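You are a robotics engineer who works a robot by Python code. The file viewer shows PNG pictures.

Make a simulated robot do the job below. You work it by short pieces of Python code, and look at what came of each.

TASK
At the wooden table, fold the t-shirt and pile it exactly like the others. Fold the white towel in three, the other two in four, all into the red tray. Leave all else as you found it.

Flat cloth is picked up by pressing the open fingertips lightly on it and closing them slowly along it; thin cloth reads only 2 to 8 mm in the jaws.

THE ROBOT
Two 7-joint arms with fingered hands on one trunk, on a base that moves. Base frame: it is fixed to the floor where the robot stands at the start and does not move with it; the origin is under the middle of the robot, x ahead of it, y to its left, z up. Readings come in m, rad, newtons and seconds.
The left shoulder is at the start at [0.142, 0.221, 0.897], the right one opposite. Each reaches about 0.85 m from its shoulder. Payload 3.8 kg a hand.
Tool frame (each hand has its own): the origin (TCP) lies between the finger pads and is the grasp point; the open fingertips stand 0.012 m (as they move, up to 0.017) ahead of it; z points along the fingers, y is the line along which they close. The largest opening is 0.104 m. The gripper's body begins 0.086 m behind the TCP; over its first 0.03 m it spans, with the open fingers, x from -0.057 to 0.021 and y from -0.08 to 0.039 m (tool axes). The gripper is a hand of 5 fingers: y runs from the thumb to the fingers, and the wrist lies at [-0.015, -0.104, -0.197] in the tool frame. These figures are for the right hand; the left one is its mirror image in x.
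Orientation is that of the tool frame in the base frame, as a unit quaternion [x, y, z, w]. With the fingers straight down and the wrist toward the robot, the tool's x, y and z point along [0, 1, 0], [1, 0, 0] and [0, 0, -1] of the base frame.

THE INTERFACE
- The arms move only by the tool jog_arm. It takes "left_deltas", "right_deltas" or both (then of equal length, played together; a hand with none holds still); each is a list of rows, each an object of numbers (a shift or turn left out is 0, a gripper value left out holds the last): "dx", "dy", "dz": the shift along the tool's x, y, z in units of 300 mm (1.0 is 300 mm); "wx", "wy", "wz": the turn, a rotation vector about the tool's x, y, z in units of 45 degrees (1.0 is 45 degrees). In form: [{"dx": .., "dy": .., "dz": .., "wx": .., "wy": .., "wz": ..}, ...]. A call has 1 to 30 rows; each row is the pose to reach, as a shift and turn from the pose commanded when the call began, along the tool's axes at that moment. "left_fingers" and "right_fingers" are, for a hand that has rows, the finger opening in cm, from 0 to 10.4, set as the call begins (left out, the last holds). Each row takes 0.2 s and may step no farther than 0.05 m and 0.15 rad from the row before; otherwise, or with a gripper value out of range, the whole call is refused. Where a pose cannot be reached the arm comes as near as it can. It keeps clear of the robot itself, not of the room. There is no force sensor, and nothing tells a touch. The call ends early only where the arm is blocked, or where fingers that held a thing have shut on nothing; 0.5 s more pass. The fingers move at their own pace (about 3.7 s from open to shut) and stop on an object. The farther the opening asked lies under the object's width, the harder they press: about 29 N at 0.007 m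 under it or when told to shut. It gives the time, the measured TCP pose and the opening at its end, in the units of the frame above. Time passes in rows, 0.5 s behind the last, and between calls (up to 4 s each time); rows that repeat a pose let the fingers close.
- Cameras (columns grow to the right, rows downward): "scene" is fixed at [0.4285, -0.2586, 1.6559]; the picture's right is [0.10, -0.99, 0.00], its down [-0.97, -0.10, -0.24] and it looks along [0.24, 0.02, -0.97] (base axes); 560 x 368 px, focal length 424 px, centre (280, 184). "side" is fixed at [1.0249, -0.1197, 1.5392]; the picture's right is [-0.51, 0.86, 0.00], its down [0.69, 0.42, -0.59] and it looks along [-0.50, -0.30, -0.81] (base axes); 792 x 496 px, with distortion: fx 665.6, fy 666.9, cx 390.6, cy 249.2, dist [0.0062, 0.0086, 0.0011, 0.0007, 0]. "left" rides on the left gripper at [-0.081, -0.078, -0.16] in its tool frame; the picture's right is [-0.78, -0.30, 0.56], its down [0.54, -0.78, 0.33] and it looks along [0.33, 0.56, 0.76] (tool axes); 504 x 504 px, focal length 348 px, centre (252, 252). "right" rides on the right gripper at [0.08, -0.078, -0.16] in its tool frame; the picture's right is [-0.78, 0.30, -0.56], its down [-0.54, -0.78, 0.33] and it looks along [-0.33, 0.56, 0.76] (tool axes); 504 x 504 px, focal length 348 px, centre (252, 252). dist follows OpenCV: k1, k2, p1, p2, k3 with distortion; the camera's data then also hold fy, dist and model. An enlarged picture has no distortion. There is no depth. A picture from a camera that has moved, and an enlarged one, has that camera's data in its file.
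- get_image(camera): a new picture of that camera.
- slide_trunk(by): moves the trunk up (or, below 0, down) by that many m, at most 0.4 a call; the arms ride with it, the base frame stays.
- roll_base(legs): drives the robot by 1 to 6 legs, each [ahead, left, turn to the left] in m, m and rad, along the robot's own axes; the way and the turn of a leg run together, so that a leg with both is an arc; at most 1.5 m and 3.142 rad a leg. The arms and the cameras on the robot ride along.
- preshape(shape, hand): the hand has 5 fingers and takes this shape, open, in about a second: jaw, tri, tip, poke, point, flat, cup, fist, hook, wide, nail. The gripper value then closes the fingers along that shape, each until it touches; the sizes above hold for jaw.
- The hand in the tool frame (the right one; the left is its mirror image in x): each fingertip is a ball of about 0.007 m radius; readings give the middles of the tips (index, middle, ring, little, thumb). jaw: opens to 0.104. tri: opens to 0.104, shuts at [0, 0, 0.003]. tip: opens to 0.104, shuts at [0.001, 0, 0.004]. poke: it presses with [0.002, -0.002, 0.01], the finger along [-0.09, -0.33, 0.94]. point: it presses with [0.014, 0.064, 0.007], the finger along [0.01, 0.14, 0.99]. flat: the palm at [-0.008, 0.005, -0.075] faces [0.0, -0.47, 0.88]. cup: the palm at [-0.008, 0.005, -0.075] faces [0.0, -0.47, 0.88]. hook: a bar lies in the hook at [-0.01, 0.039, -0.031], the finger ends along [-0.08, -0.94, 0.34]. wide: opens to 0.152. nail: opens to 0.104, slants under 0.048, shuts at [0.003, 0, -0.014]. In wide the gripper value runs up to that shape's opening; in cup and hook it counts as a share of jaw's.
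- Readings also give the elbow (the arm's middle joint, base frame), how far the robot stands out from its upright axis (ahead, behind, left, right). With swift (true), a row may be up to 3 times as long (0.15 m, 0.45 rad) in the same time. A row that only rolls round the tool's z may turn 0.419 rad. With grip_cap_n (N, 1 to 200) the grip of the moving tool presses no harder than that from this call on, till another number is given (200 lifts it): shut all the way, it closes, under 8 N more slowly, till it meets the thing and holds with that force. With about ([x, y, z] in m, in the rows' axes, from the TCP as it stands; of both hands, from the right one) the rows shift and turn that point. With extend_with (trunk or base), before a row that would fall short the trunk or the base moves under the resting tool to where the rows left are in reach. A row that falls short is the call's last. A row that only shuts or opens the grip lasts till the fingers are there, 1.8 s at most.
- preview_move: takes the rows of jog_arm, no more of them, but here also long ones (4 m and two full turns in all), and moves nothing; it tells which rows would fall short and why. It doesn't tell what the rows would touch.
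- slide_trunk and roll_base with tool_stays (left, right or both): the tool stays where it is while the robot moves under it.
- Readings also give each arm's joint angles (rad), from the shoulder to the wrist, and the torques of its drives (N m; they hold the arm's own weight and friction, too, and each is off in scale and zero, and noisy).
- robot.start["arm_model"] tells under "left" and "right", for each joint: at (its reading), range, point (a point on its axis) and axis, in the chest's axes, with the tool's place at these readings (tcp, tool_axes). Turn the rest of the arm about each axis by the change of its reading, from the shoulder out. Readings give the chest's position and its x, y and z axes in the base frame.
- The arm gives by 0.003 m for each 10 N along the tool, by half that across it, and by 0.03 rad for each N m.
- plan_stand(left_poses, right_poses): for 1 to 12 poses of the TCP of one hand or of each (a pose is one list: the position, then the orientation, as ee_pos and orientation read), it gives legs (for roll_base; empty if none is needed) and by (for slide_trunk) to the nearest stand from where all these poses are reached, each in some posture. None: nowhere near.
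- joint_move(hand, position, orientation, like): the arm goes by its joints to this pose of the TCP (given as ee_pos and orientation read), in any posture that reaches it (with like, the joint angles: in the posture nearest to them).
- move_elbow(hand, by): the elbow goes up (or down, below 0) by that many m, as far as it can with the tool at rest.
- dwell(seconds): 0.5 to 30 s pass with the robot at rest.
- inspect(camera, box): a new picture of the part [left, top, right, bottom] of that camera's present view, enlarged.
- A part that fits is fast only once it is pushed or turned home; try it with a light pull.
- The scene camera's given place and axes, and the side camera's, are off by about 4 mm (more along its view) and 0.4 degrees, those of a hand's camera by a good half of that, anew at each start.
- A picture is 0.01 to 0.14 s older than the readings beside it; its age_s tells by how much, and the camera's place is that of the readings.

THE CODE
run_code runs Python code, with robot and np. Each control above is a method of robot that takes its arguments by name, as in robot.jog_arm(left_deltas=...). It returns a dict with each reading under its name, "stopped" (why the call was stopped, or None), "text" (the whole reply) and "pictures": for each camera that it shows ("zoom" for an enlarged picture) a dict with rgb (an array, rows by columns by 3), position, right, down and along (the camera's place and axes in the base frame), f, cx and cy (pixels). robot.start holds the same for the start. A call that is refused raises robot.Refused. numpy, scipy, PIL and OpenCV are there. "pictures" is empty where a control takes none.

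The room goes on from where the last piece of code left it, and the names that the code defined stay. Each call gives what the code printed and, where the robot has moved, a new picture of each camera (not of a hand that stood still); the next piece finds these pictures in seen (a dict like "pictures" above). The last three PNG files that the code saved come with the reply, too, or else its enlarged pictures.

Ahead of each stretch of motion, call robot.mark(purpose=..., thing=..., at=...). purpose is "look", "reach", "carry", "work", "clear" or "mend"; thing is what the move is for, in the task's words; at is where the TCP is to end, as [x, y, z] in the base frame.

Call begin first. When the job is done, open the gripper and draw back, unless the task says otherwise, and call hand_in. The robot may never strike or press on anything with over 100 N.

Request:
begin()

```text
The code runs in /workdir/runs/start0.
time: 0.0
left_ee_pos: [0.5916, -0.0485, 0.9767]
left_orientation: [0.708, 0.706, 0.001, 0.001]
left_width: 0.1037
left_shape: jaw
left_fingertips: [[-0.0063, 0.0585, 0.0031], [0.0111, 0.0588, 0.0034], [0.0278, 0.06, -0.0013], [0.0428, 0.0572, -0.0193], [-0.0007, -0.0589, 0.0013]]
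left_joint angles: [2.599, 0.22, -1.389, 1.417, 1.436, -1.705, 1.176]
left_joint torques: [14.96, -0.29, 8.09, -2.76, -0.51, 0.28, 0.24]
left_elbow: [0.39, 0.2561, 1.0501]
right_ee_pos: [0.3791, -0.4493, 0.934]
right_orientation: [0.706, 0.708, 0.002, 0.001]
right_width: 0.1037
right_shape: jaw
right_fingertips: [[0.0059, 0.0577, 0.0028], [-0.0115, 0.0588, 0.0045], [-0.0282, 0.059, -0.0004], [-0.0438, 0.0565, -0.019], [-0.0002, -0.0587, 0.0017]]
right_joint angles: [1.653, 2.354, -0.62, 2.094, 2.187, -1.292, -0.003]
right_joint torques: [-0.98, 3.06, 4.57, -3.42, 0.07, 0.58, -0.04]
right_elbow: [-0.0262, -0.44, 0.996]
trunk travel left (down, up): [-0.02, 0.436]
robot x, y, heading: [-0.0003, 0.0014, -0.001]
stands out: [0.67, 0.32, 0.32, 0.51]
chest position: [0.1075, -0.0, 0.9153]
chest axes: [[0.8809, 0.0001, -0.4733], [-0.0001, 1.0, 0.0001], [0.4733, 0.0, 0.8809]]
at 0 s; pictures: scene, right, left, side
```

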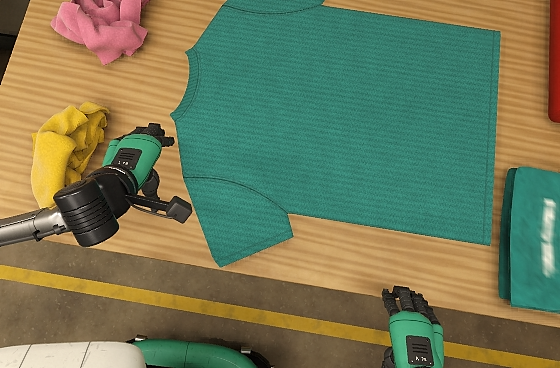

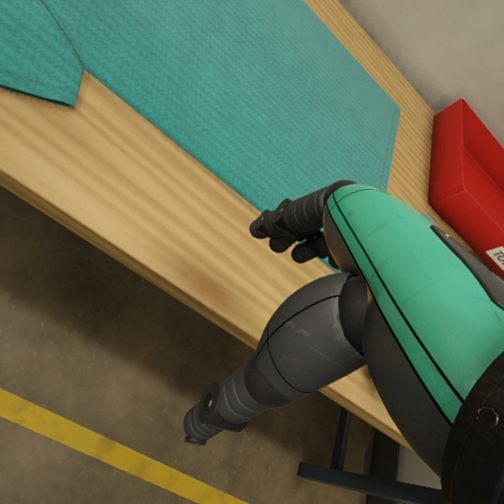

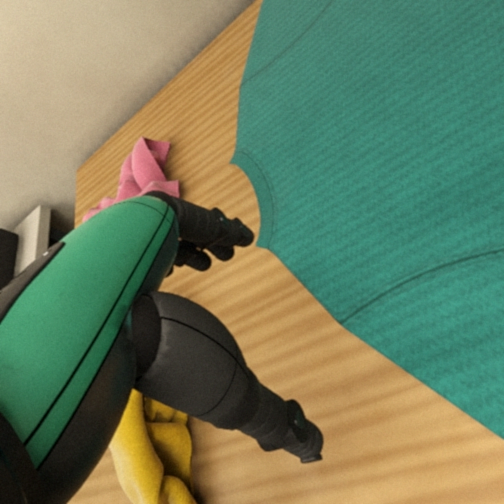

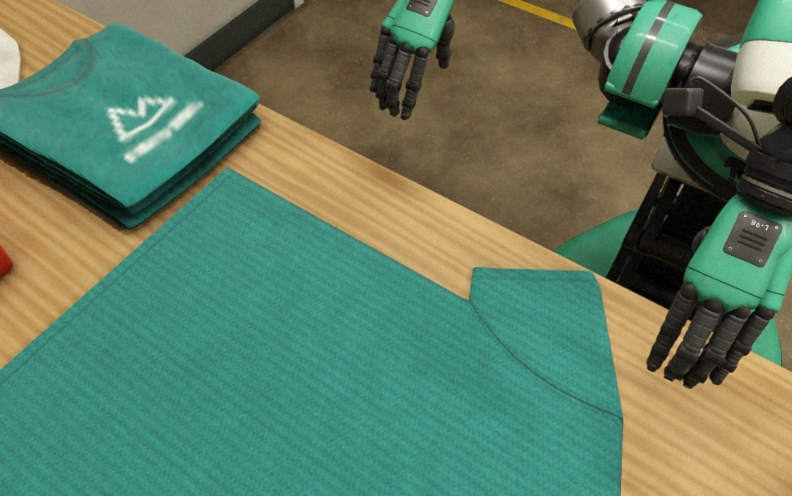

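```python
s=robot.start
for k,v in s.items():
    if k=='pictures':
        for c,p in v.items():
            print(c,{kk:(vv if kk!='rgb' else vv.shape) for kk,vv in p.items()})
    elif k!='text':
        print(k,v)
print([m for m in dir(robot) if not m.startswith('_')])
import os;print(os.getcwd(),os.listdir('.'))
```

```text
stopped None
time 0.0
left_ee_pos [0.5916, -0.0485, 0.9767]
left_orientation [0.708, 0.706, 0.001, 0.001]
left_width 0.1037
left_shape jaw
left_fingertips [[-0.0063, 0.0585, 0.0031], [0.0111, 0.0588, 0.0034], [0.0278, 0.06, -0.0013], [0.0428, 0.0572, -0.0193], [-0.0007, -0.0589, 0.0013]]
left_joint angles [2.599, 0.22, -1.389, 1.417, 1.436, -1.705, 1.176]
left_joint torques [14.96, -0.29, 8.09, -2.76, -0.51, 0.28, 0.24]
left_elbow [0.39, 0.2561, 1.0501]
right_ee_pos [0.3791, -0.4493, 0.934]
right_orientation [0.706, 0.708, 0.002, 0.001]
right_width 0.1037
right_shape jaw
right_fingertips [[0.0059, 0.0577, 0.0028], [-0.0115, 0.0588, 0.0045], [-0.0282, 0.059, -0.0004], [-0.0438, 0.0565, -0.019], [-0.0002, -0.0587, 0.0017]]
right_joint angles [1.653, 2.354, -0.62, 2.094, 2.187, -1.292, -0.003]
right_joint torques [-0.98, 3.06, 4.57, -3.42, 0.07, 0.58, -0.04]
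right_elbow [-0.0262, -0.44, 0.996]
trunk travel left (down, up) [-0.02, 0.436]
robot x, y, heading [-0.0003, 0.0014, -0.001]
stands out [0.67, 0.32, 0.32, 0.51]
chest position [0.1075, -0.0, 0.9153]
chest axes [[0.8809, 0.0001, -0.4733], [-0.0001, 1.0, 0.0001], [0.4733, 0.0, 0.8809]]
scene {'position': array([ 0.4285, -0.2586,  1.6559]), 'right': array([ 0.1046, -0.9945,  0.    ]), 'down': array([-0.9662, -0.1016, -0.2371]), 'along': array([ 0.2358,  0.0248, -0.9715]), 'f': 424.2, 'cx': 280.0, 'cy': 184.0, 'age_s': 0.061, 'rgb': (368, 560, 3)}
right {'position': array([ 0.3001, -0.3687,  1.0938]), 'right': array([ 0.295 , -0.7766,  0.5566]), 'down': array([-0.7735, -0.5361, -0.3381]), 'along': array([ 0.561 , -0.3308, -0.7589]), 'f': 348.0, 'cx': 252.0, 'cy': 252.0, 'age_s': 0.037, 'rgb': (504, 504, 3)}
left {'position': array([ 0.5122, -0.1294,  1.1365]), 'right': array([-0.2954, -0.7745, -0.5595]), 'down': array([-0.7732,  0.5377, -0.3361]), 'along': array([ 0.5611,  0.3333, -0.7577]), 'f': 348.0, 'cx': 252.0, 'cy': 252.0, 'age_s': 0.042, 'rgb': (504, 504, 3)}
side {'position': array([ 1.0249, -0.1197,  1.5392]), 'right': array([-0.5138,  0.8579,  0.    ]), 'down': array([ 0.6939,  0.4155, -0.5881]), 'along': array([-0.5046, -0.3022, -0.8088]), 'f': 665.6, 'cx': 390.6, 'cy': 249.2, 'fy': 666.9, 'dist': array([0.0062, 0.0086, 0.0011, 0.0007, 0.    ]), 'model': 'radial', 'age_s': 0.117, 'rgb': (496, 792, 3)}
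arm_model {'left': {'at': [2.59932, 0.21921, -1.38911, 1.41738, 1.43588, -1.70588, 1.17548], 'range': [[-1.15192, 2.96706], [-0.40143, 2.56563], [-2.56563, 2.56563], [0.03491, 2.51327], [-2.86234, 2.86234], [-2.00713, 2.00713], [-3.00197, 3.00197]], 'point': [[0.0396, 0.1522, 0.0001], [0.0396, 0.2212, 0.0001], [0.0837, 0.2403, 0.0734], [0.1853, 0.2563, 0.2525], [0.2037, 0.1709, 0.3177], [0.211, -0.0332, 0.4072], [0.2611, -0.0333, 0.3844]], 'axis': [[-0.0001, -1.0, 0.0001], [-0.8567, 0.0001, 0.5158], [-0.5035, -0.2175, -0.8362], [0.8629, -0.1765, -0.4736], [-0.0329, 0.9155, -0.401], [-0.3837, -0.3821, -0.8407], [-0.91, 0.0019, 0.4145]], 'slides': [False, False, False, False, False, False, False], 'tcp': [0.3969, -0.0485, 0.2837], 'tool_axes': [[0.0031, 1.0, 0.0022], [0.8787, -0.0037, 0.4773], [0.4773, 0.0005, -0.8787]]}, 'right': {'at': [1.65213, 2.35462, -0.61959, 2.09352, 2.18637, -1.29207, -0.00297], 'range': [[-1.15192, 2.96706], [-0.40143, 2.56563], [-2.56563, 2.56563], [0.03491, 2.51327], [-2.86234, 2.86234], [-2.00713, 2.00713], [-3.00197, 3.00197]], 'point': [[0.0396, -0.152, 0.0001], [0.0396, -0.221, 0.0001], [-0.0221, -0.283, -0.0049], [-0.1557, -0.4399, 0.0083], [-0.1006, -0.4643, 0.0992], [0.0441, -0.4647, 0.2689], [0.0942, -0.4645, 0.2461]], 'axis': [[-0.0001, -1.0, 0.0001], [0.0817, -0.0001, -0.9967], [-0.7036, -0.7082, -0.0576], [-0.6221, 0.5748, 0.5317], [0.6489, -0.0015, 0.7609], [0.0014, -1.0, -0.0032], [0.9101, 0.0026, -0.4145]], 'slides': [False, False, False, False, False, False, False], 'tcp': [0.23, -0.4491, 0.1454], 'tool_axes': [[-0.0027, 1.0, 0.0005], [0.8787, 0.0021, 0.4774], [0.4774, 0.0017, -0.8787]]}}
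['Refused', 'start']
/workdir/runs/start0 ['now.json', '.link', '.new', '.mark', '.shown', 'printed.txt', 'pics']
at 0 s; pictures: none, as the robot has not moved
```

```python
import cv2
from PIL import Image
def save(rgb,name,scale=1):
    im=Image.fromarray(np.asarray(rgb).astype(np.uint8))
    if scale!=1: im=im.resize((int(im.width*scale),int(im.height*scale)),Image.LANCZOS)
    im.save(name)
P0=robot.start['pictures']
save(P0['scene']['rgb'],'a.png',2.5)
save(P0['side']['rgb'],'b.png',2)
r=robot.inspect(camera='side',box=[0,0,300,260])
print({k:(v if k!='rgb' else v.shape) for k,v in r['pictures']['zoom'].items()})
save(r['pictures']['zoom']['rgb'],'c.png',1.5)
```

```text
{'position': array([ 1.0249, -0.1197,  1.5392]), 'right': array([-0.5138,  0.8579,  0.    ]), 'down': array([ 0.6939,  0.4155, -0.5881]), 'along': array([-0.5046, -0.3022, -0.8088]), 'f': 1277.7, 'cx': 768.7, 'cy': 477.5, 'age_s': 0.117, 'rgb': (498, 792, 3)}
at 0 s; pictures: a.png, b.png, c.png
```

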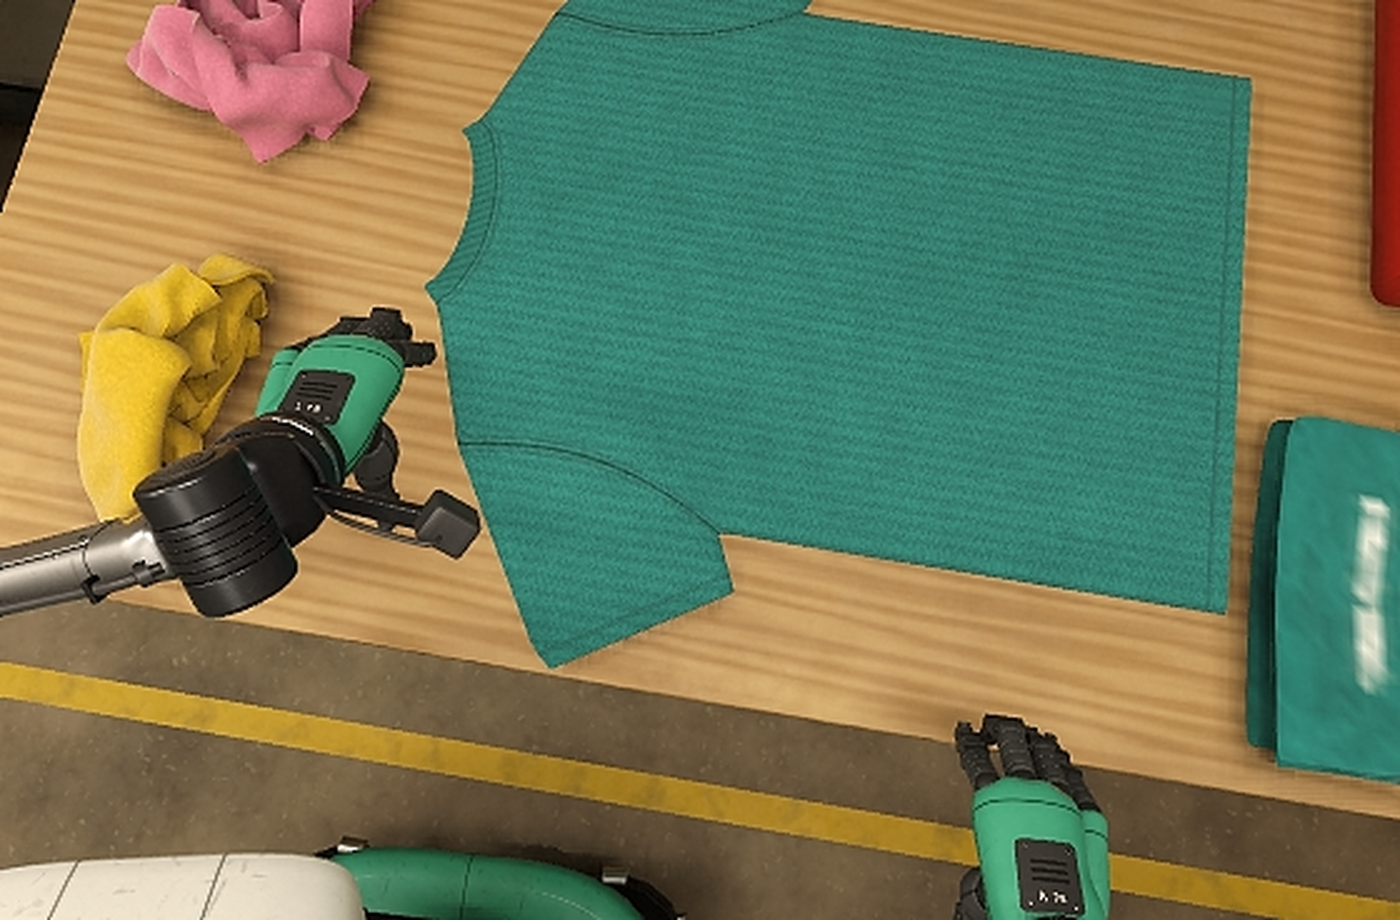

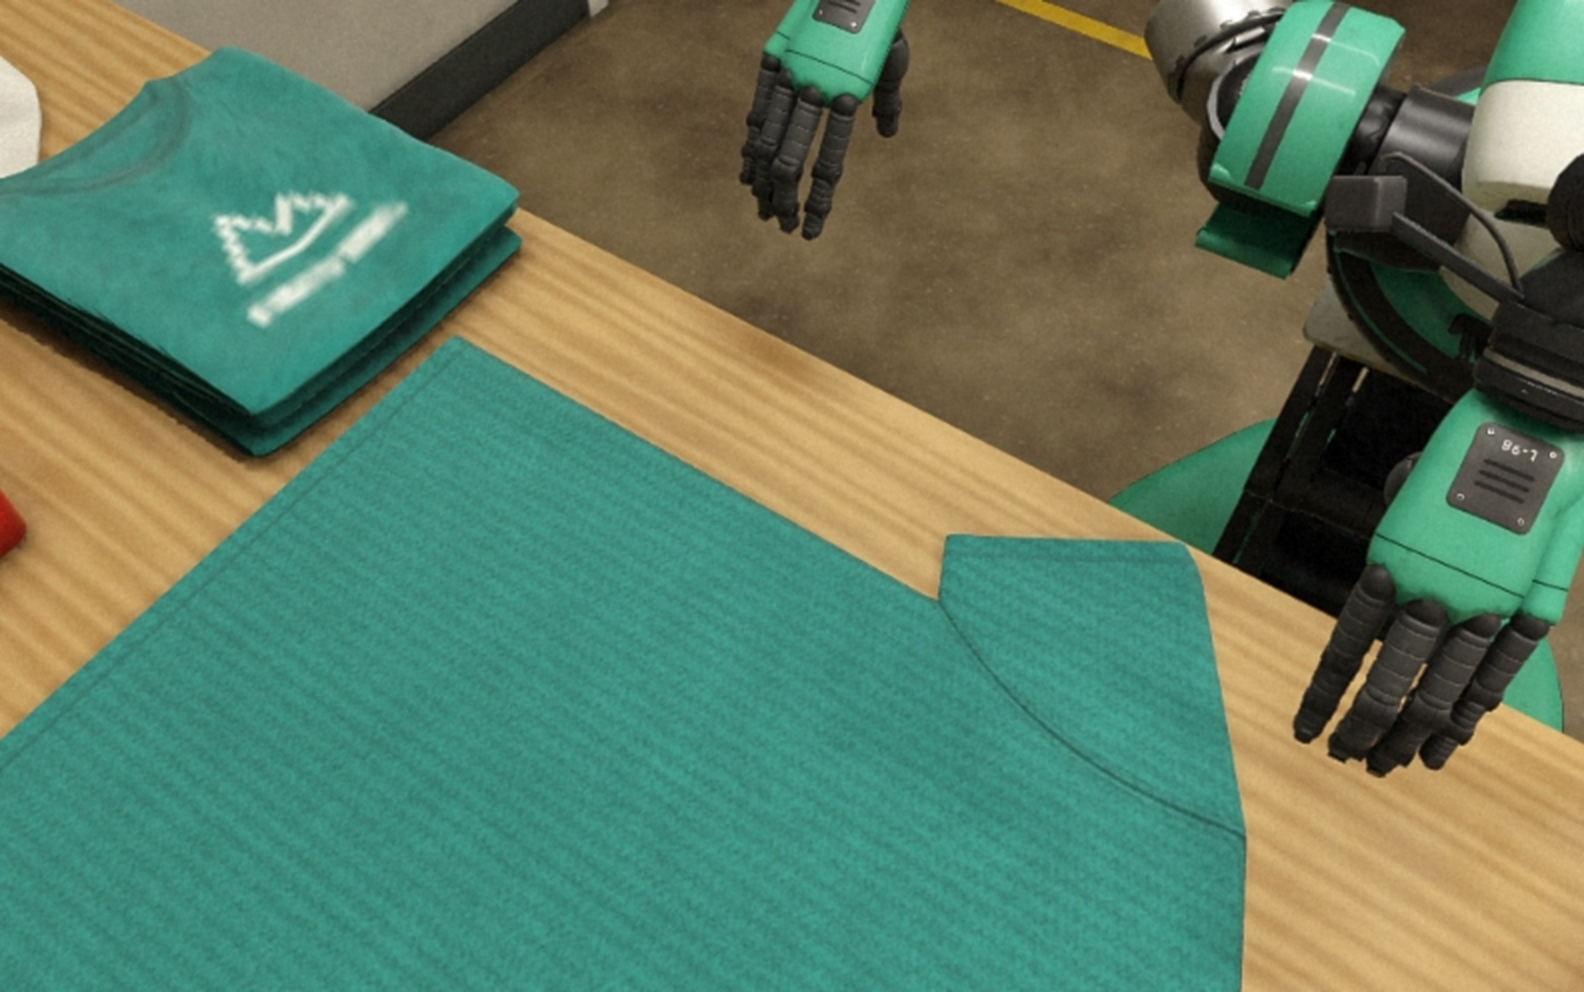

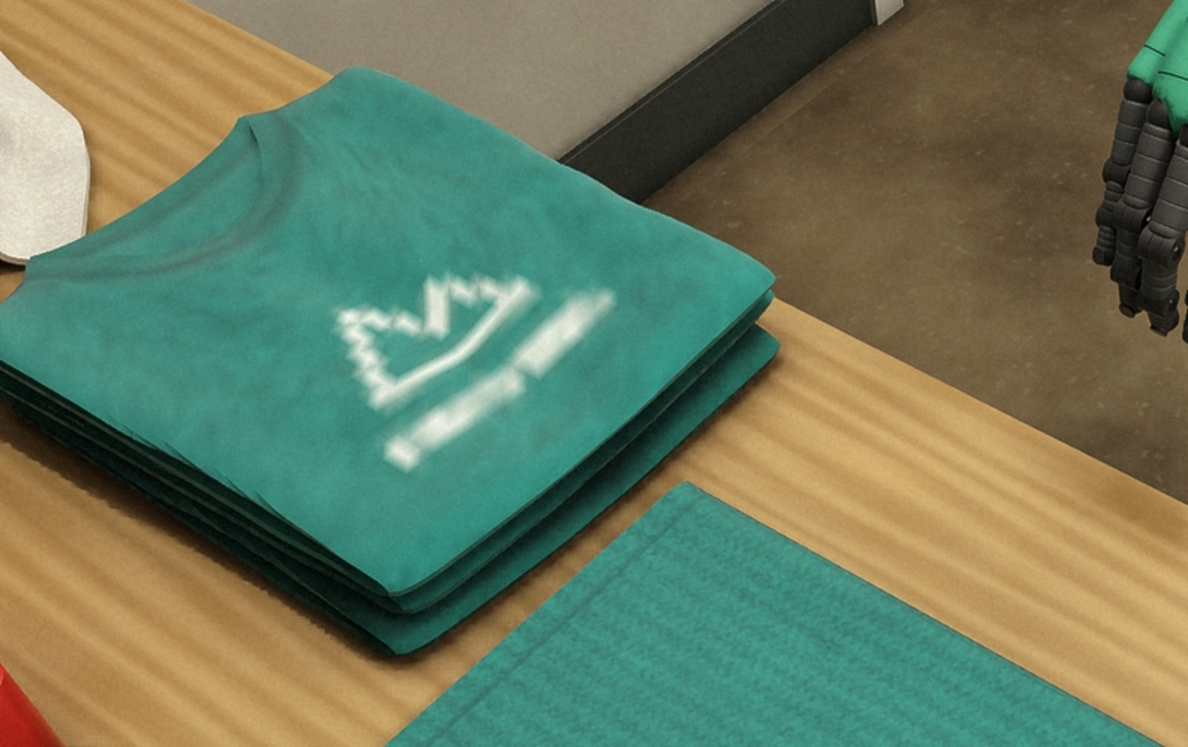

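```python
from scipy.spatial.transform import Rotation as Rot, Slerp
def ray(p,u,v):
    f=p['f'];fy=p.get('fy',f)
    x=(u-p['cx'])/f;y=(v-p['cy'])/fy
    if 'dist' in p:
        K=np.array([[f,0,p['cx']],[0,fy,p['cy']],[0,0,1]])
        x,y=cv2.undistortPoints(np.array([[[u,v]]],float),K,np.array(p['dist']))[0,0]
    d=np.array(p['right'])*x+np.array(p['down'])*y+np.array(p['along'])
    return np.array(p['position']),d/np.linalg.norm(d)
def onz(p,u,v,z):
    o,d=ray(p,u,v);return o+d*(z-o[2])/d[2]
def tri(*obs):
    A=np.zeros((3,3));b=np.zeros(3);rs=[]
    for p,u,v in obs:
        o,d=ray(p,u,v);M=np.eye(3)-np.outer(d,d);A+=M;b+=M@o;rs.append((o,M))
    X=np.linalg.solve(A,b)
    return X.round(4),[round(float(np.linalg.norm(M@(X-o))),4) for o,M in rs]
def proj(p,X):
    X=np.asarray(X,float)-np.array(p['position'])
    z=X@np.array(p['along']);x=X@np.array(p['right'])/z;y=X@np.array(p['down'])/z
    if 'dist' in p:
        k1,k2,p1,p2,k3=p['dist'];r2=x*x+y*y;rad=1+k1*r2+k2*r2*r2+k3*r2**3
        x,y=x*rad+2*p1*x*y+p2*(r2+2*x*x),y*rad+p1*(r2+2*y*y)+2*p2*x*y
    u=p['cx']+p['f']*x;v=p['cy']+p.get('fy',p['f'])*y
    u=np.where(z>0.02,u,-1e4);v=np.where(z>0.02,v,-1e4)
    return u,v
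def ortho(p,z,xr=(0.3,1.3),yr=(-1.4,0.6),ppm=700,grid=True):
    # picture: up = +x, right = -y
    H=int((xr[1]-xr[0])*ppm);W=int((yr[1]-yr[0])*ppm)
    ys=yr[1]-(np.arange(W)+.5)/ppm;xs=xr[1]-(np.arange(H)+.5)/ppm
    Y,X=np.meshgrid(ys,xs);u,v=proj(p,np.stack([X,Y,np.full_like(X,z)],-1))
    im=cv2.remap(np.ascontiguousarray(p['rgb']),(u-.5).astype(np.float32),(v-.5).astype(np.float32),cv2.INTER_CUBIC)
    if grid: im=addgrid(im,xr,yr,ppm)
    return im
def addgrid(im,xr,yr,ppm,step=0.1):
    ov=im.copy();H,W=im.shape[:2]
    for x in np.arange(np.ceil(xr[0]/step)*step,xr[1],step):
        r=int((xr[1]-x)*ppm);cv2.line(ov,(0,r),(W,r),(255,255,255),1)
    for y in np.arange(np.ceil(yr[0]/step)*step,yr[1],step):
        c=int((yr[1]-y)*ppm);cv2.line(ov,(c,0),(c,H),(255,255,255),1)
    im=cv2.addWeighted(ov,.4,im,.6,0)
    for x in np.arange(np.ceil(xr[0]/step)*step,xr[1],step):
        r=int((xr[1]-x)*ppm);cv2.putText(im,'%.2f'%x,(2,r-2),0,.45,(255,255,0),1)
    for y in np.arange(np.ceil(yr[0]/step)*step,yr[1],step):
        c=int((yr[1]-y)*ppm);cv2.putText(im,'%.2f'%y,(c+2,12),0,.45,(255,255,0),1)
    return im
sc,sd=P0['scene'],P0['side']
print(tri((sc,1227/2.5,613/2.5),(sd,456/2,336/2)))
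print(tri((sc,720/2.5,533/2.5),(sd,939/2,599/2)))
print(tri((sc,734/2.5,592/2.5),(sd,946/2,535/2)))
print(tri((sc,552/2.5,668/2.5),(sd,1186/2,543/2)))
print(tri((sc,459/2.5,443/2.5),(sd,1246/2,837/2)))
print(tri((sc,1251/2.5,79/2.5),(P0['right'],400,109)))
print(tri((sc,720/2.5,533/2.5),(P0['right'],84,69)))
print(tri((sc,425/2.5,288/2.5),(P0['left'],256,247)))
print('pile top',tri((sc,1296/2.5,418/2.5),(sd,255/2,413/2)),tri((sc,1277/2.5,765/2.5),(sd,519/2,192/2)))
```

```text
(array([ 0.5577, -0.6789,  0.7965]), [0.0063, 0.0063])
(array([ 0.5782, -0.2631,  0.798 ]), [0.0038, 0.0038])
(array([ 0.5315, -0.2803,  0.7997]), [0.005, 0.005])
(array([ 0.4558, -0.1413,  0.8011]), [0.0034, 0.0034])
(array([ 0.6307, -0.0379,  0.7978]), [0.0031, 0.0031])
(array([ 1.034 , -0.6911,  0.8138]), [0.0002, 0.0002])
(array([ 0.5752, -0.2597,  0.8103]), [0.0003, 0.0003])
(array([0.7641, 0.0135, 0.7998]), [0.0024, 0.0024])
pile top (array([ 0.7126, -0.713 ,  0.8444]), [0.0068, 0.0068]) (array([ 0.443 , -0.6953,  0.8421]), [0.009, 0.009])
at 0 s; pictures: none, as the robot has not moved
```

```python
ZT=0.80
a=ortho(sc,ZT);b=ortho(sd,ZT);c=ortho(P0['right'],ZT);d=ortho(P0['left'],ZT)
save(np.vstack([a,b]),'a.png');save(np.vstack([c,d]),'b.png')
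r=robot.inspect(camera='right',box=[380,60,504,300]);save(r['pictures']['zoom']['rgb'],'c.png',1.5)
```

```text
at 0 s; pictures: a.png, b.png, c.png
```

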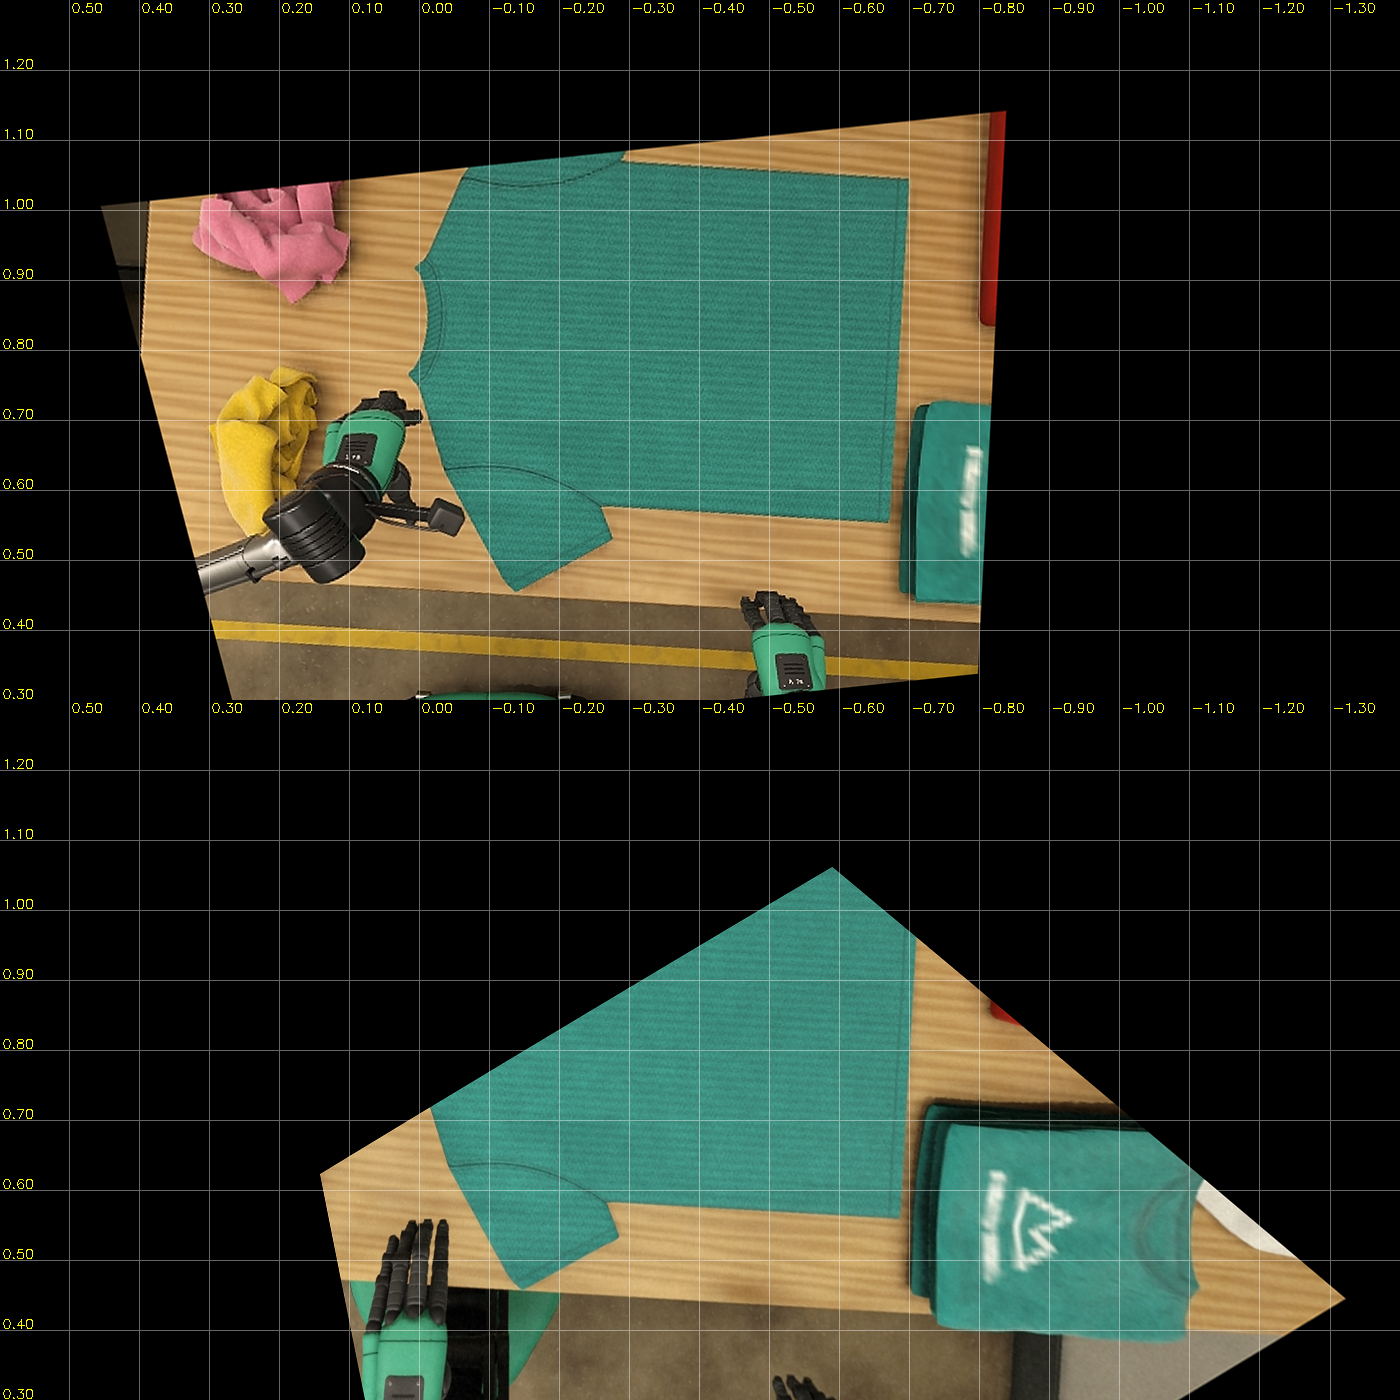

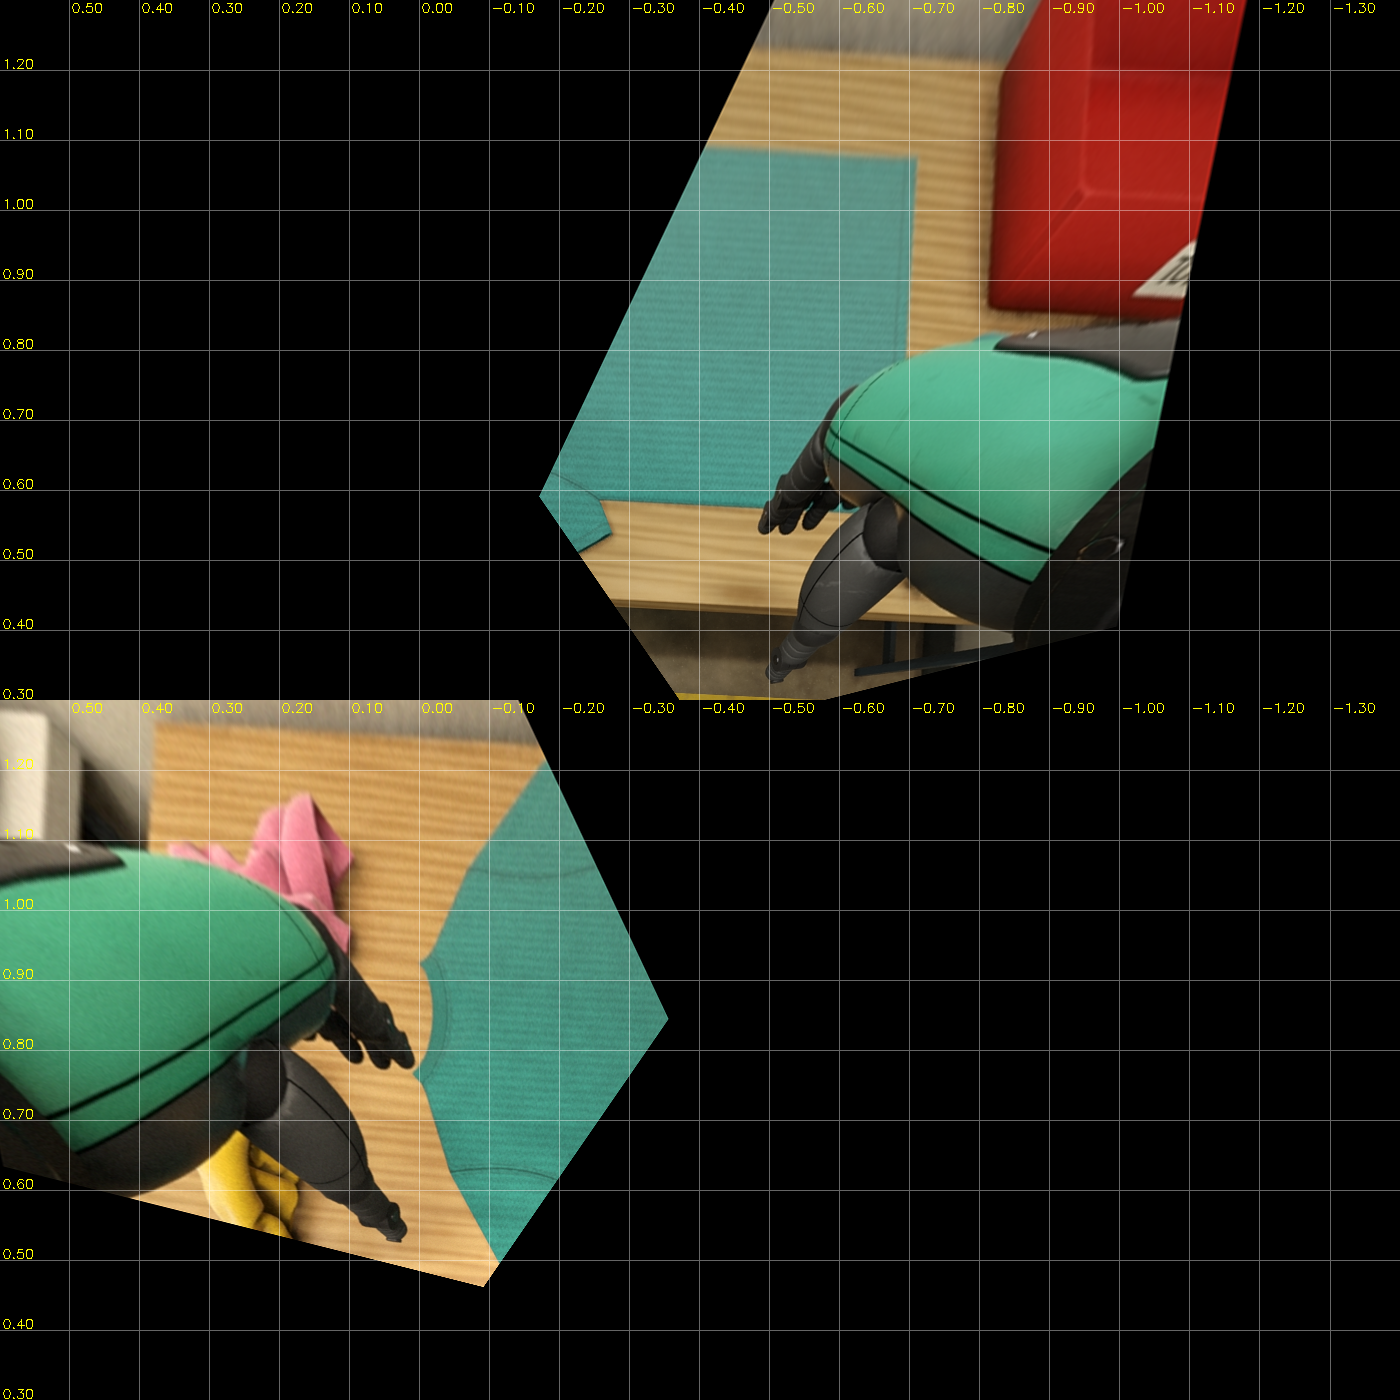

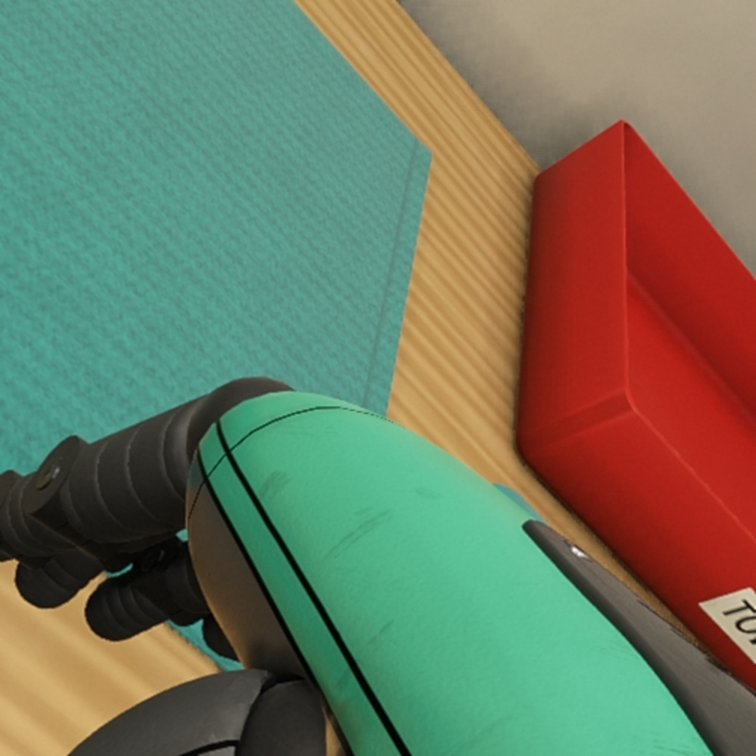

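```python
def zoom(cam,box):
    return robot.inspect(camera=cam,box=[int(round(b)) for b in box])['pictures']['zoom']
z1=zoom('scene',[10,90,130,220]);z2=zoom('scene',[30,0,170,80]);z3=zoom('side',[540,0,792,330])
save(z1['rgb'],'a.png',2);save(z2['rgb'],'b.png',2);save(z3['rgb'],'c.png',1.6)
q=[0.7071,0.7071,0,0]
for L,R in [([[1.16,-0.23,0.81]+q],[[1.03,-0.67,0.81]+q]),
            ([[1.06,-0.23,0.81]+q],[[1.03,-0.67,0.81]+q]),
            ([[0.5,-0.2,0.81]+q,[0.88,-0.2,0.81]+q],[[0.57,-0.65,0.81]+q,[0.77,-0.65,0.81]+q]),
           ]:
    r=robot.plan_stand(left_poses=L,right_poses=R);print(r['text'])
```

```text
legs: None
by: None
legs: [[0.375, -0.3, 0.0]]
by: 0.1
legs: [[0.225, -0.075, 0.0], [0.0, 0.0, -0.262]]
by: 0.1
at 0 s; pictures: scene, side, a.png, b.png, c.png
```

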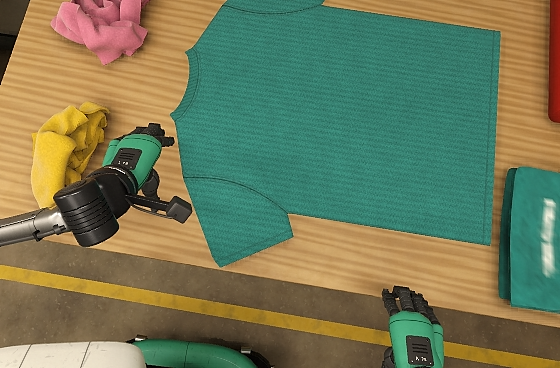

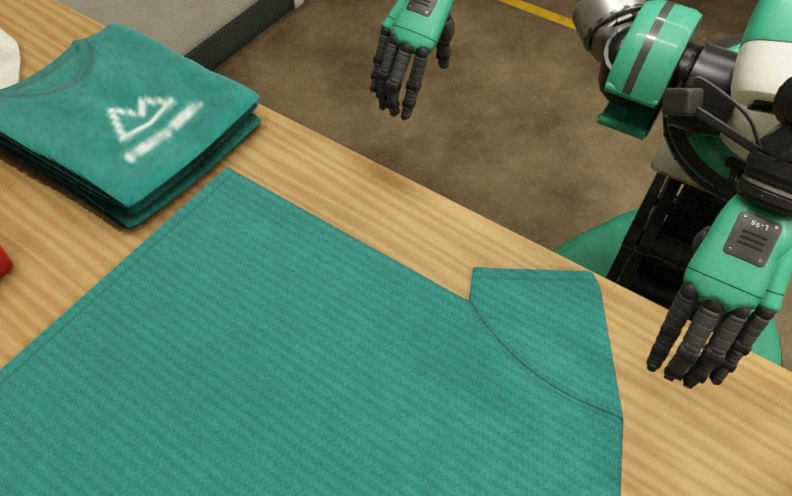

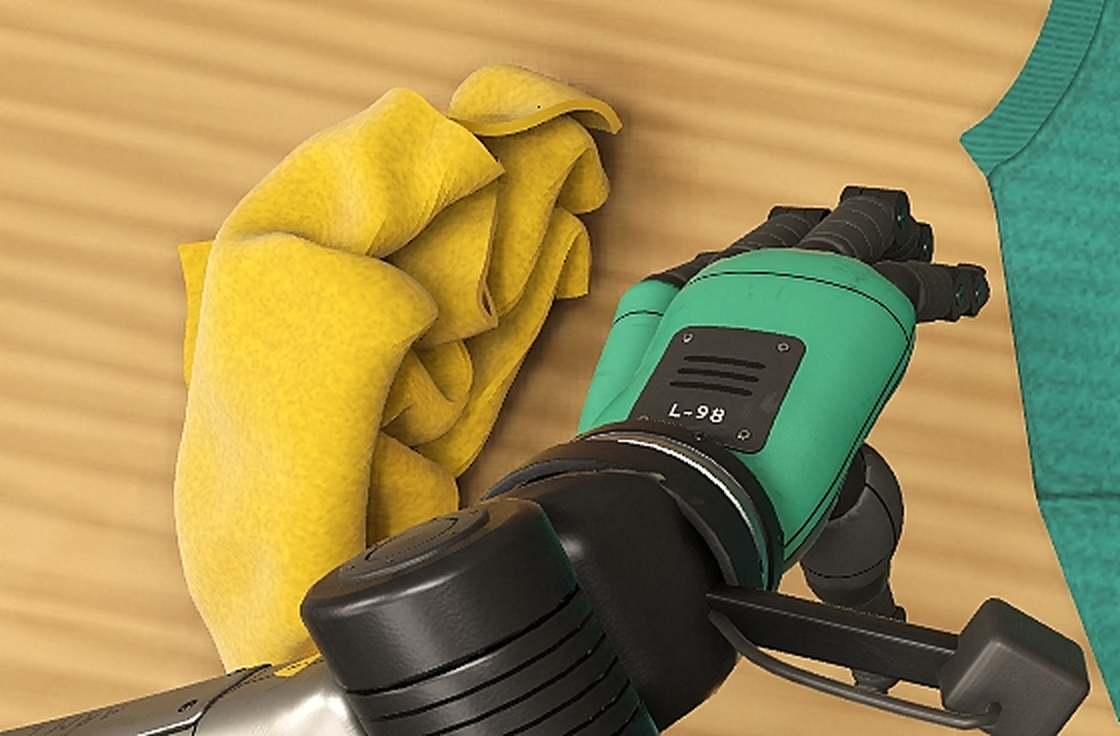

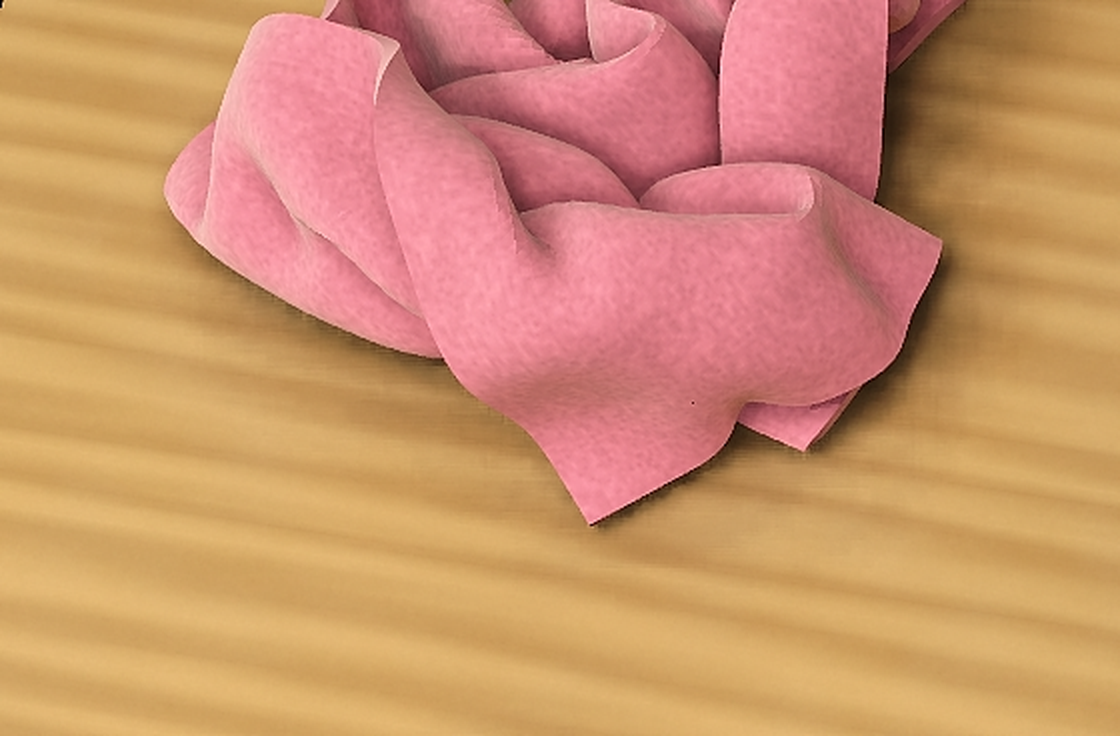

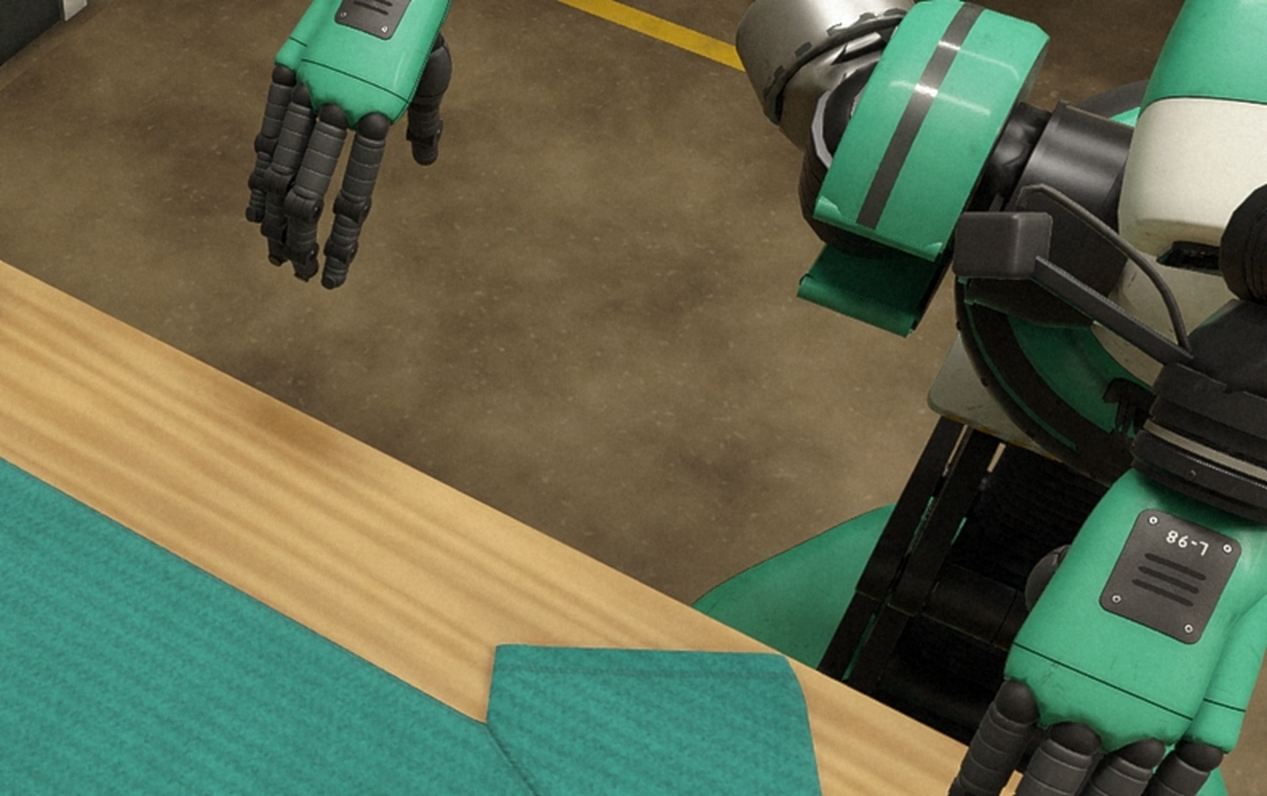

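```python
z1=zoom('scene',[0,270,300,368]);save(z1['rgb'],'a.png',2.2)
z2=zoom('side',[600,0,792,200]);save(z2['rgb'],'b.png',1.6)
for z in (0.9,1.0,1.1,1.2):
    print(z,onz(sc,100,342,z).round(3),onz(sc,190,341,z).round(3),onz(sd,745,95,z).round(3),onz(sd,630,138,z).round(3))
for z in (0.4,0.5,0.6,0.7):
    print('plate',z,onz(sd,652,168,z).round(3))
for x in (1.1,1.2,1.3,1.5):
    r=robot.plan_stand(left_poses=[[x,-0.23,0.81]+q]);print(x,r['text'])
r=robot.plan_stand(left_poses=[[0.7,0.2,1.4]+q]);print(r)
```

```text
0.9 [0.308 0.033 0.9  ] [ 0.326 -0.117  0.9  ] [ 0.135 -0.066  0.9  ] [ 0.301 -0.177  0.9  ]
1.0 [ 0.324 -0.006  1.   ] [ 0.339 -0.136  1.   ] [ 0.274 -0.074  1.   ] [ 0.414 -0.168  1.   ]
1.1 [ 0.34  -0.044  1.1  ] [ 0.353 -0.155  1.1  ] [ 0.413 -0.083  1.1  ] [ 0.528 -0.159  1.1  ]
1.2 [ 0.356 -0.083  1.2  ] [ 0.367 -0.173  1.2  ] [ 0.553 -0.091  1.2  ] [ 0.641 -0.15   1.2  ]
plate 0.4 [-0.197 -0.145  0.4  ]
plate 0.5 [-0.089 -0.143  0.5  ]
plate 0.6 [ 0.018 -0.141  0.6  ]
plate 0.7 [ 0.125 -0.138  0.7  ]
1.1 legs: [[0.3, -0.075, 0.0], [0.0, 0.0, -1.047]]
by: 0.1
1.2 legs: [[0.3, -0.225, 0.0], [0.0, 0.0, -1.047]]
by: 0.1
1.3 legs: None
by: None
1.5 legs: None
by: None
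{'stopped': None, 'text': 'legs: [[0.15, 0.0, 0.0]]\nby: 0.4', 'legs': [[0.15, 0.0, 0.0]], 'by': 0.4, 'pictures': {}}
at 0 s; pictures: scene, side, a.png, b.png
```

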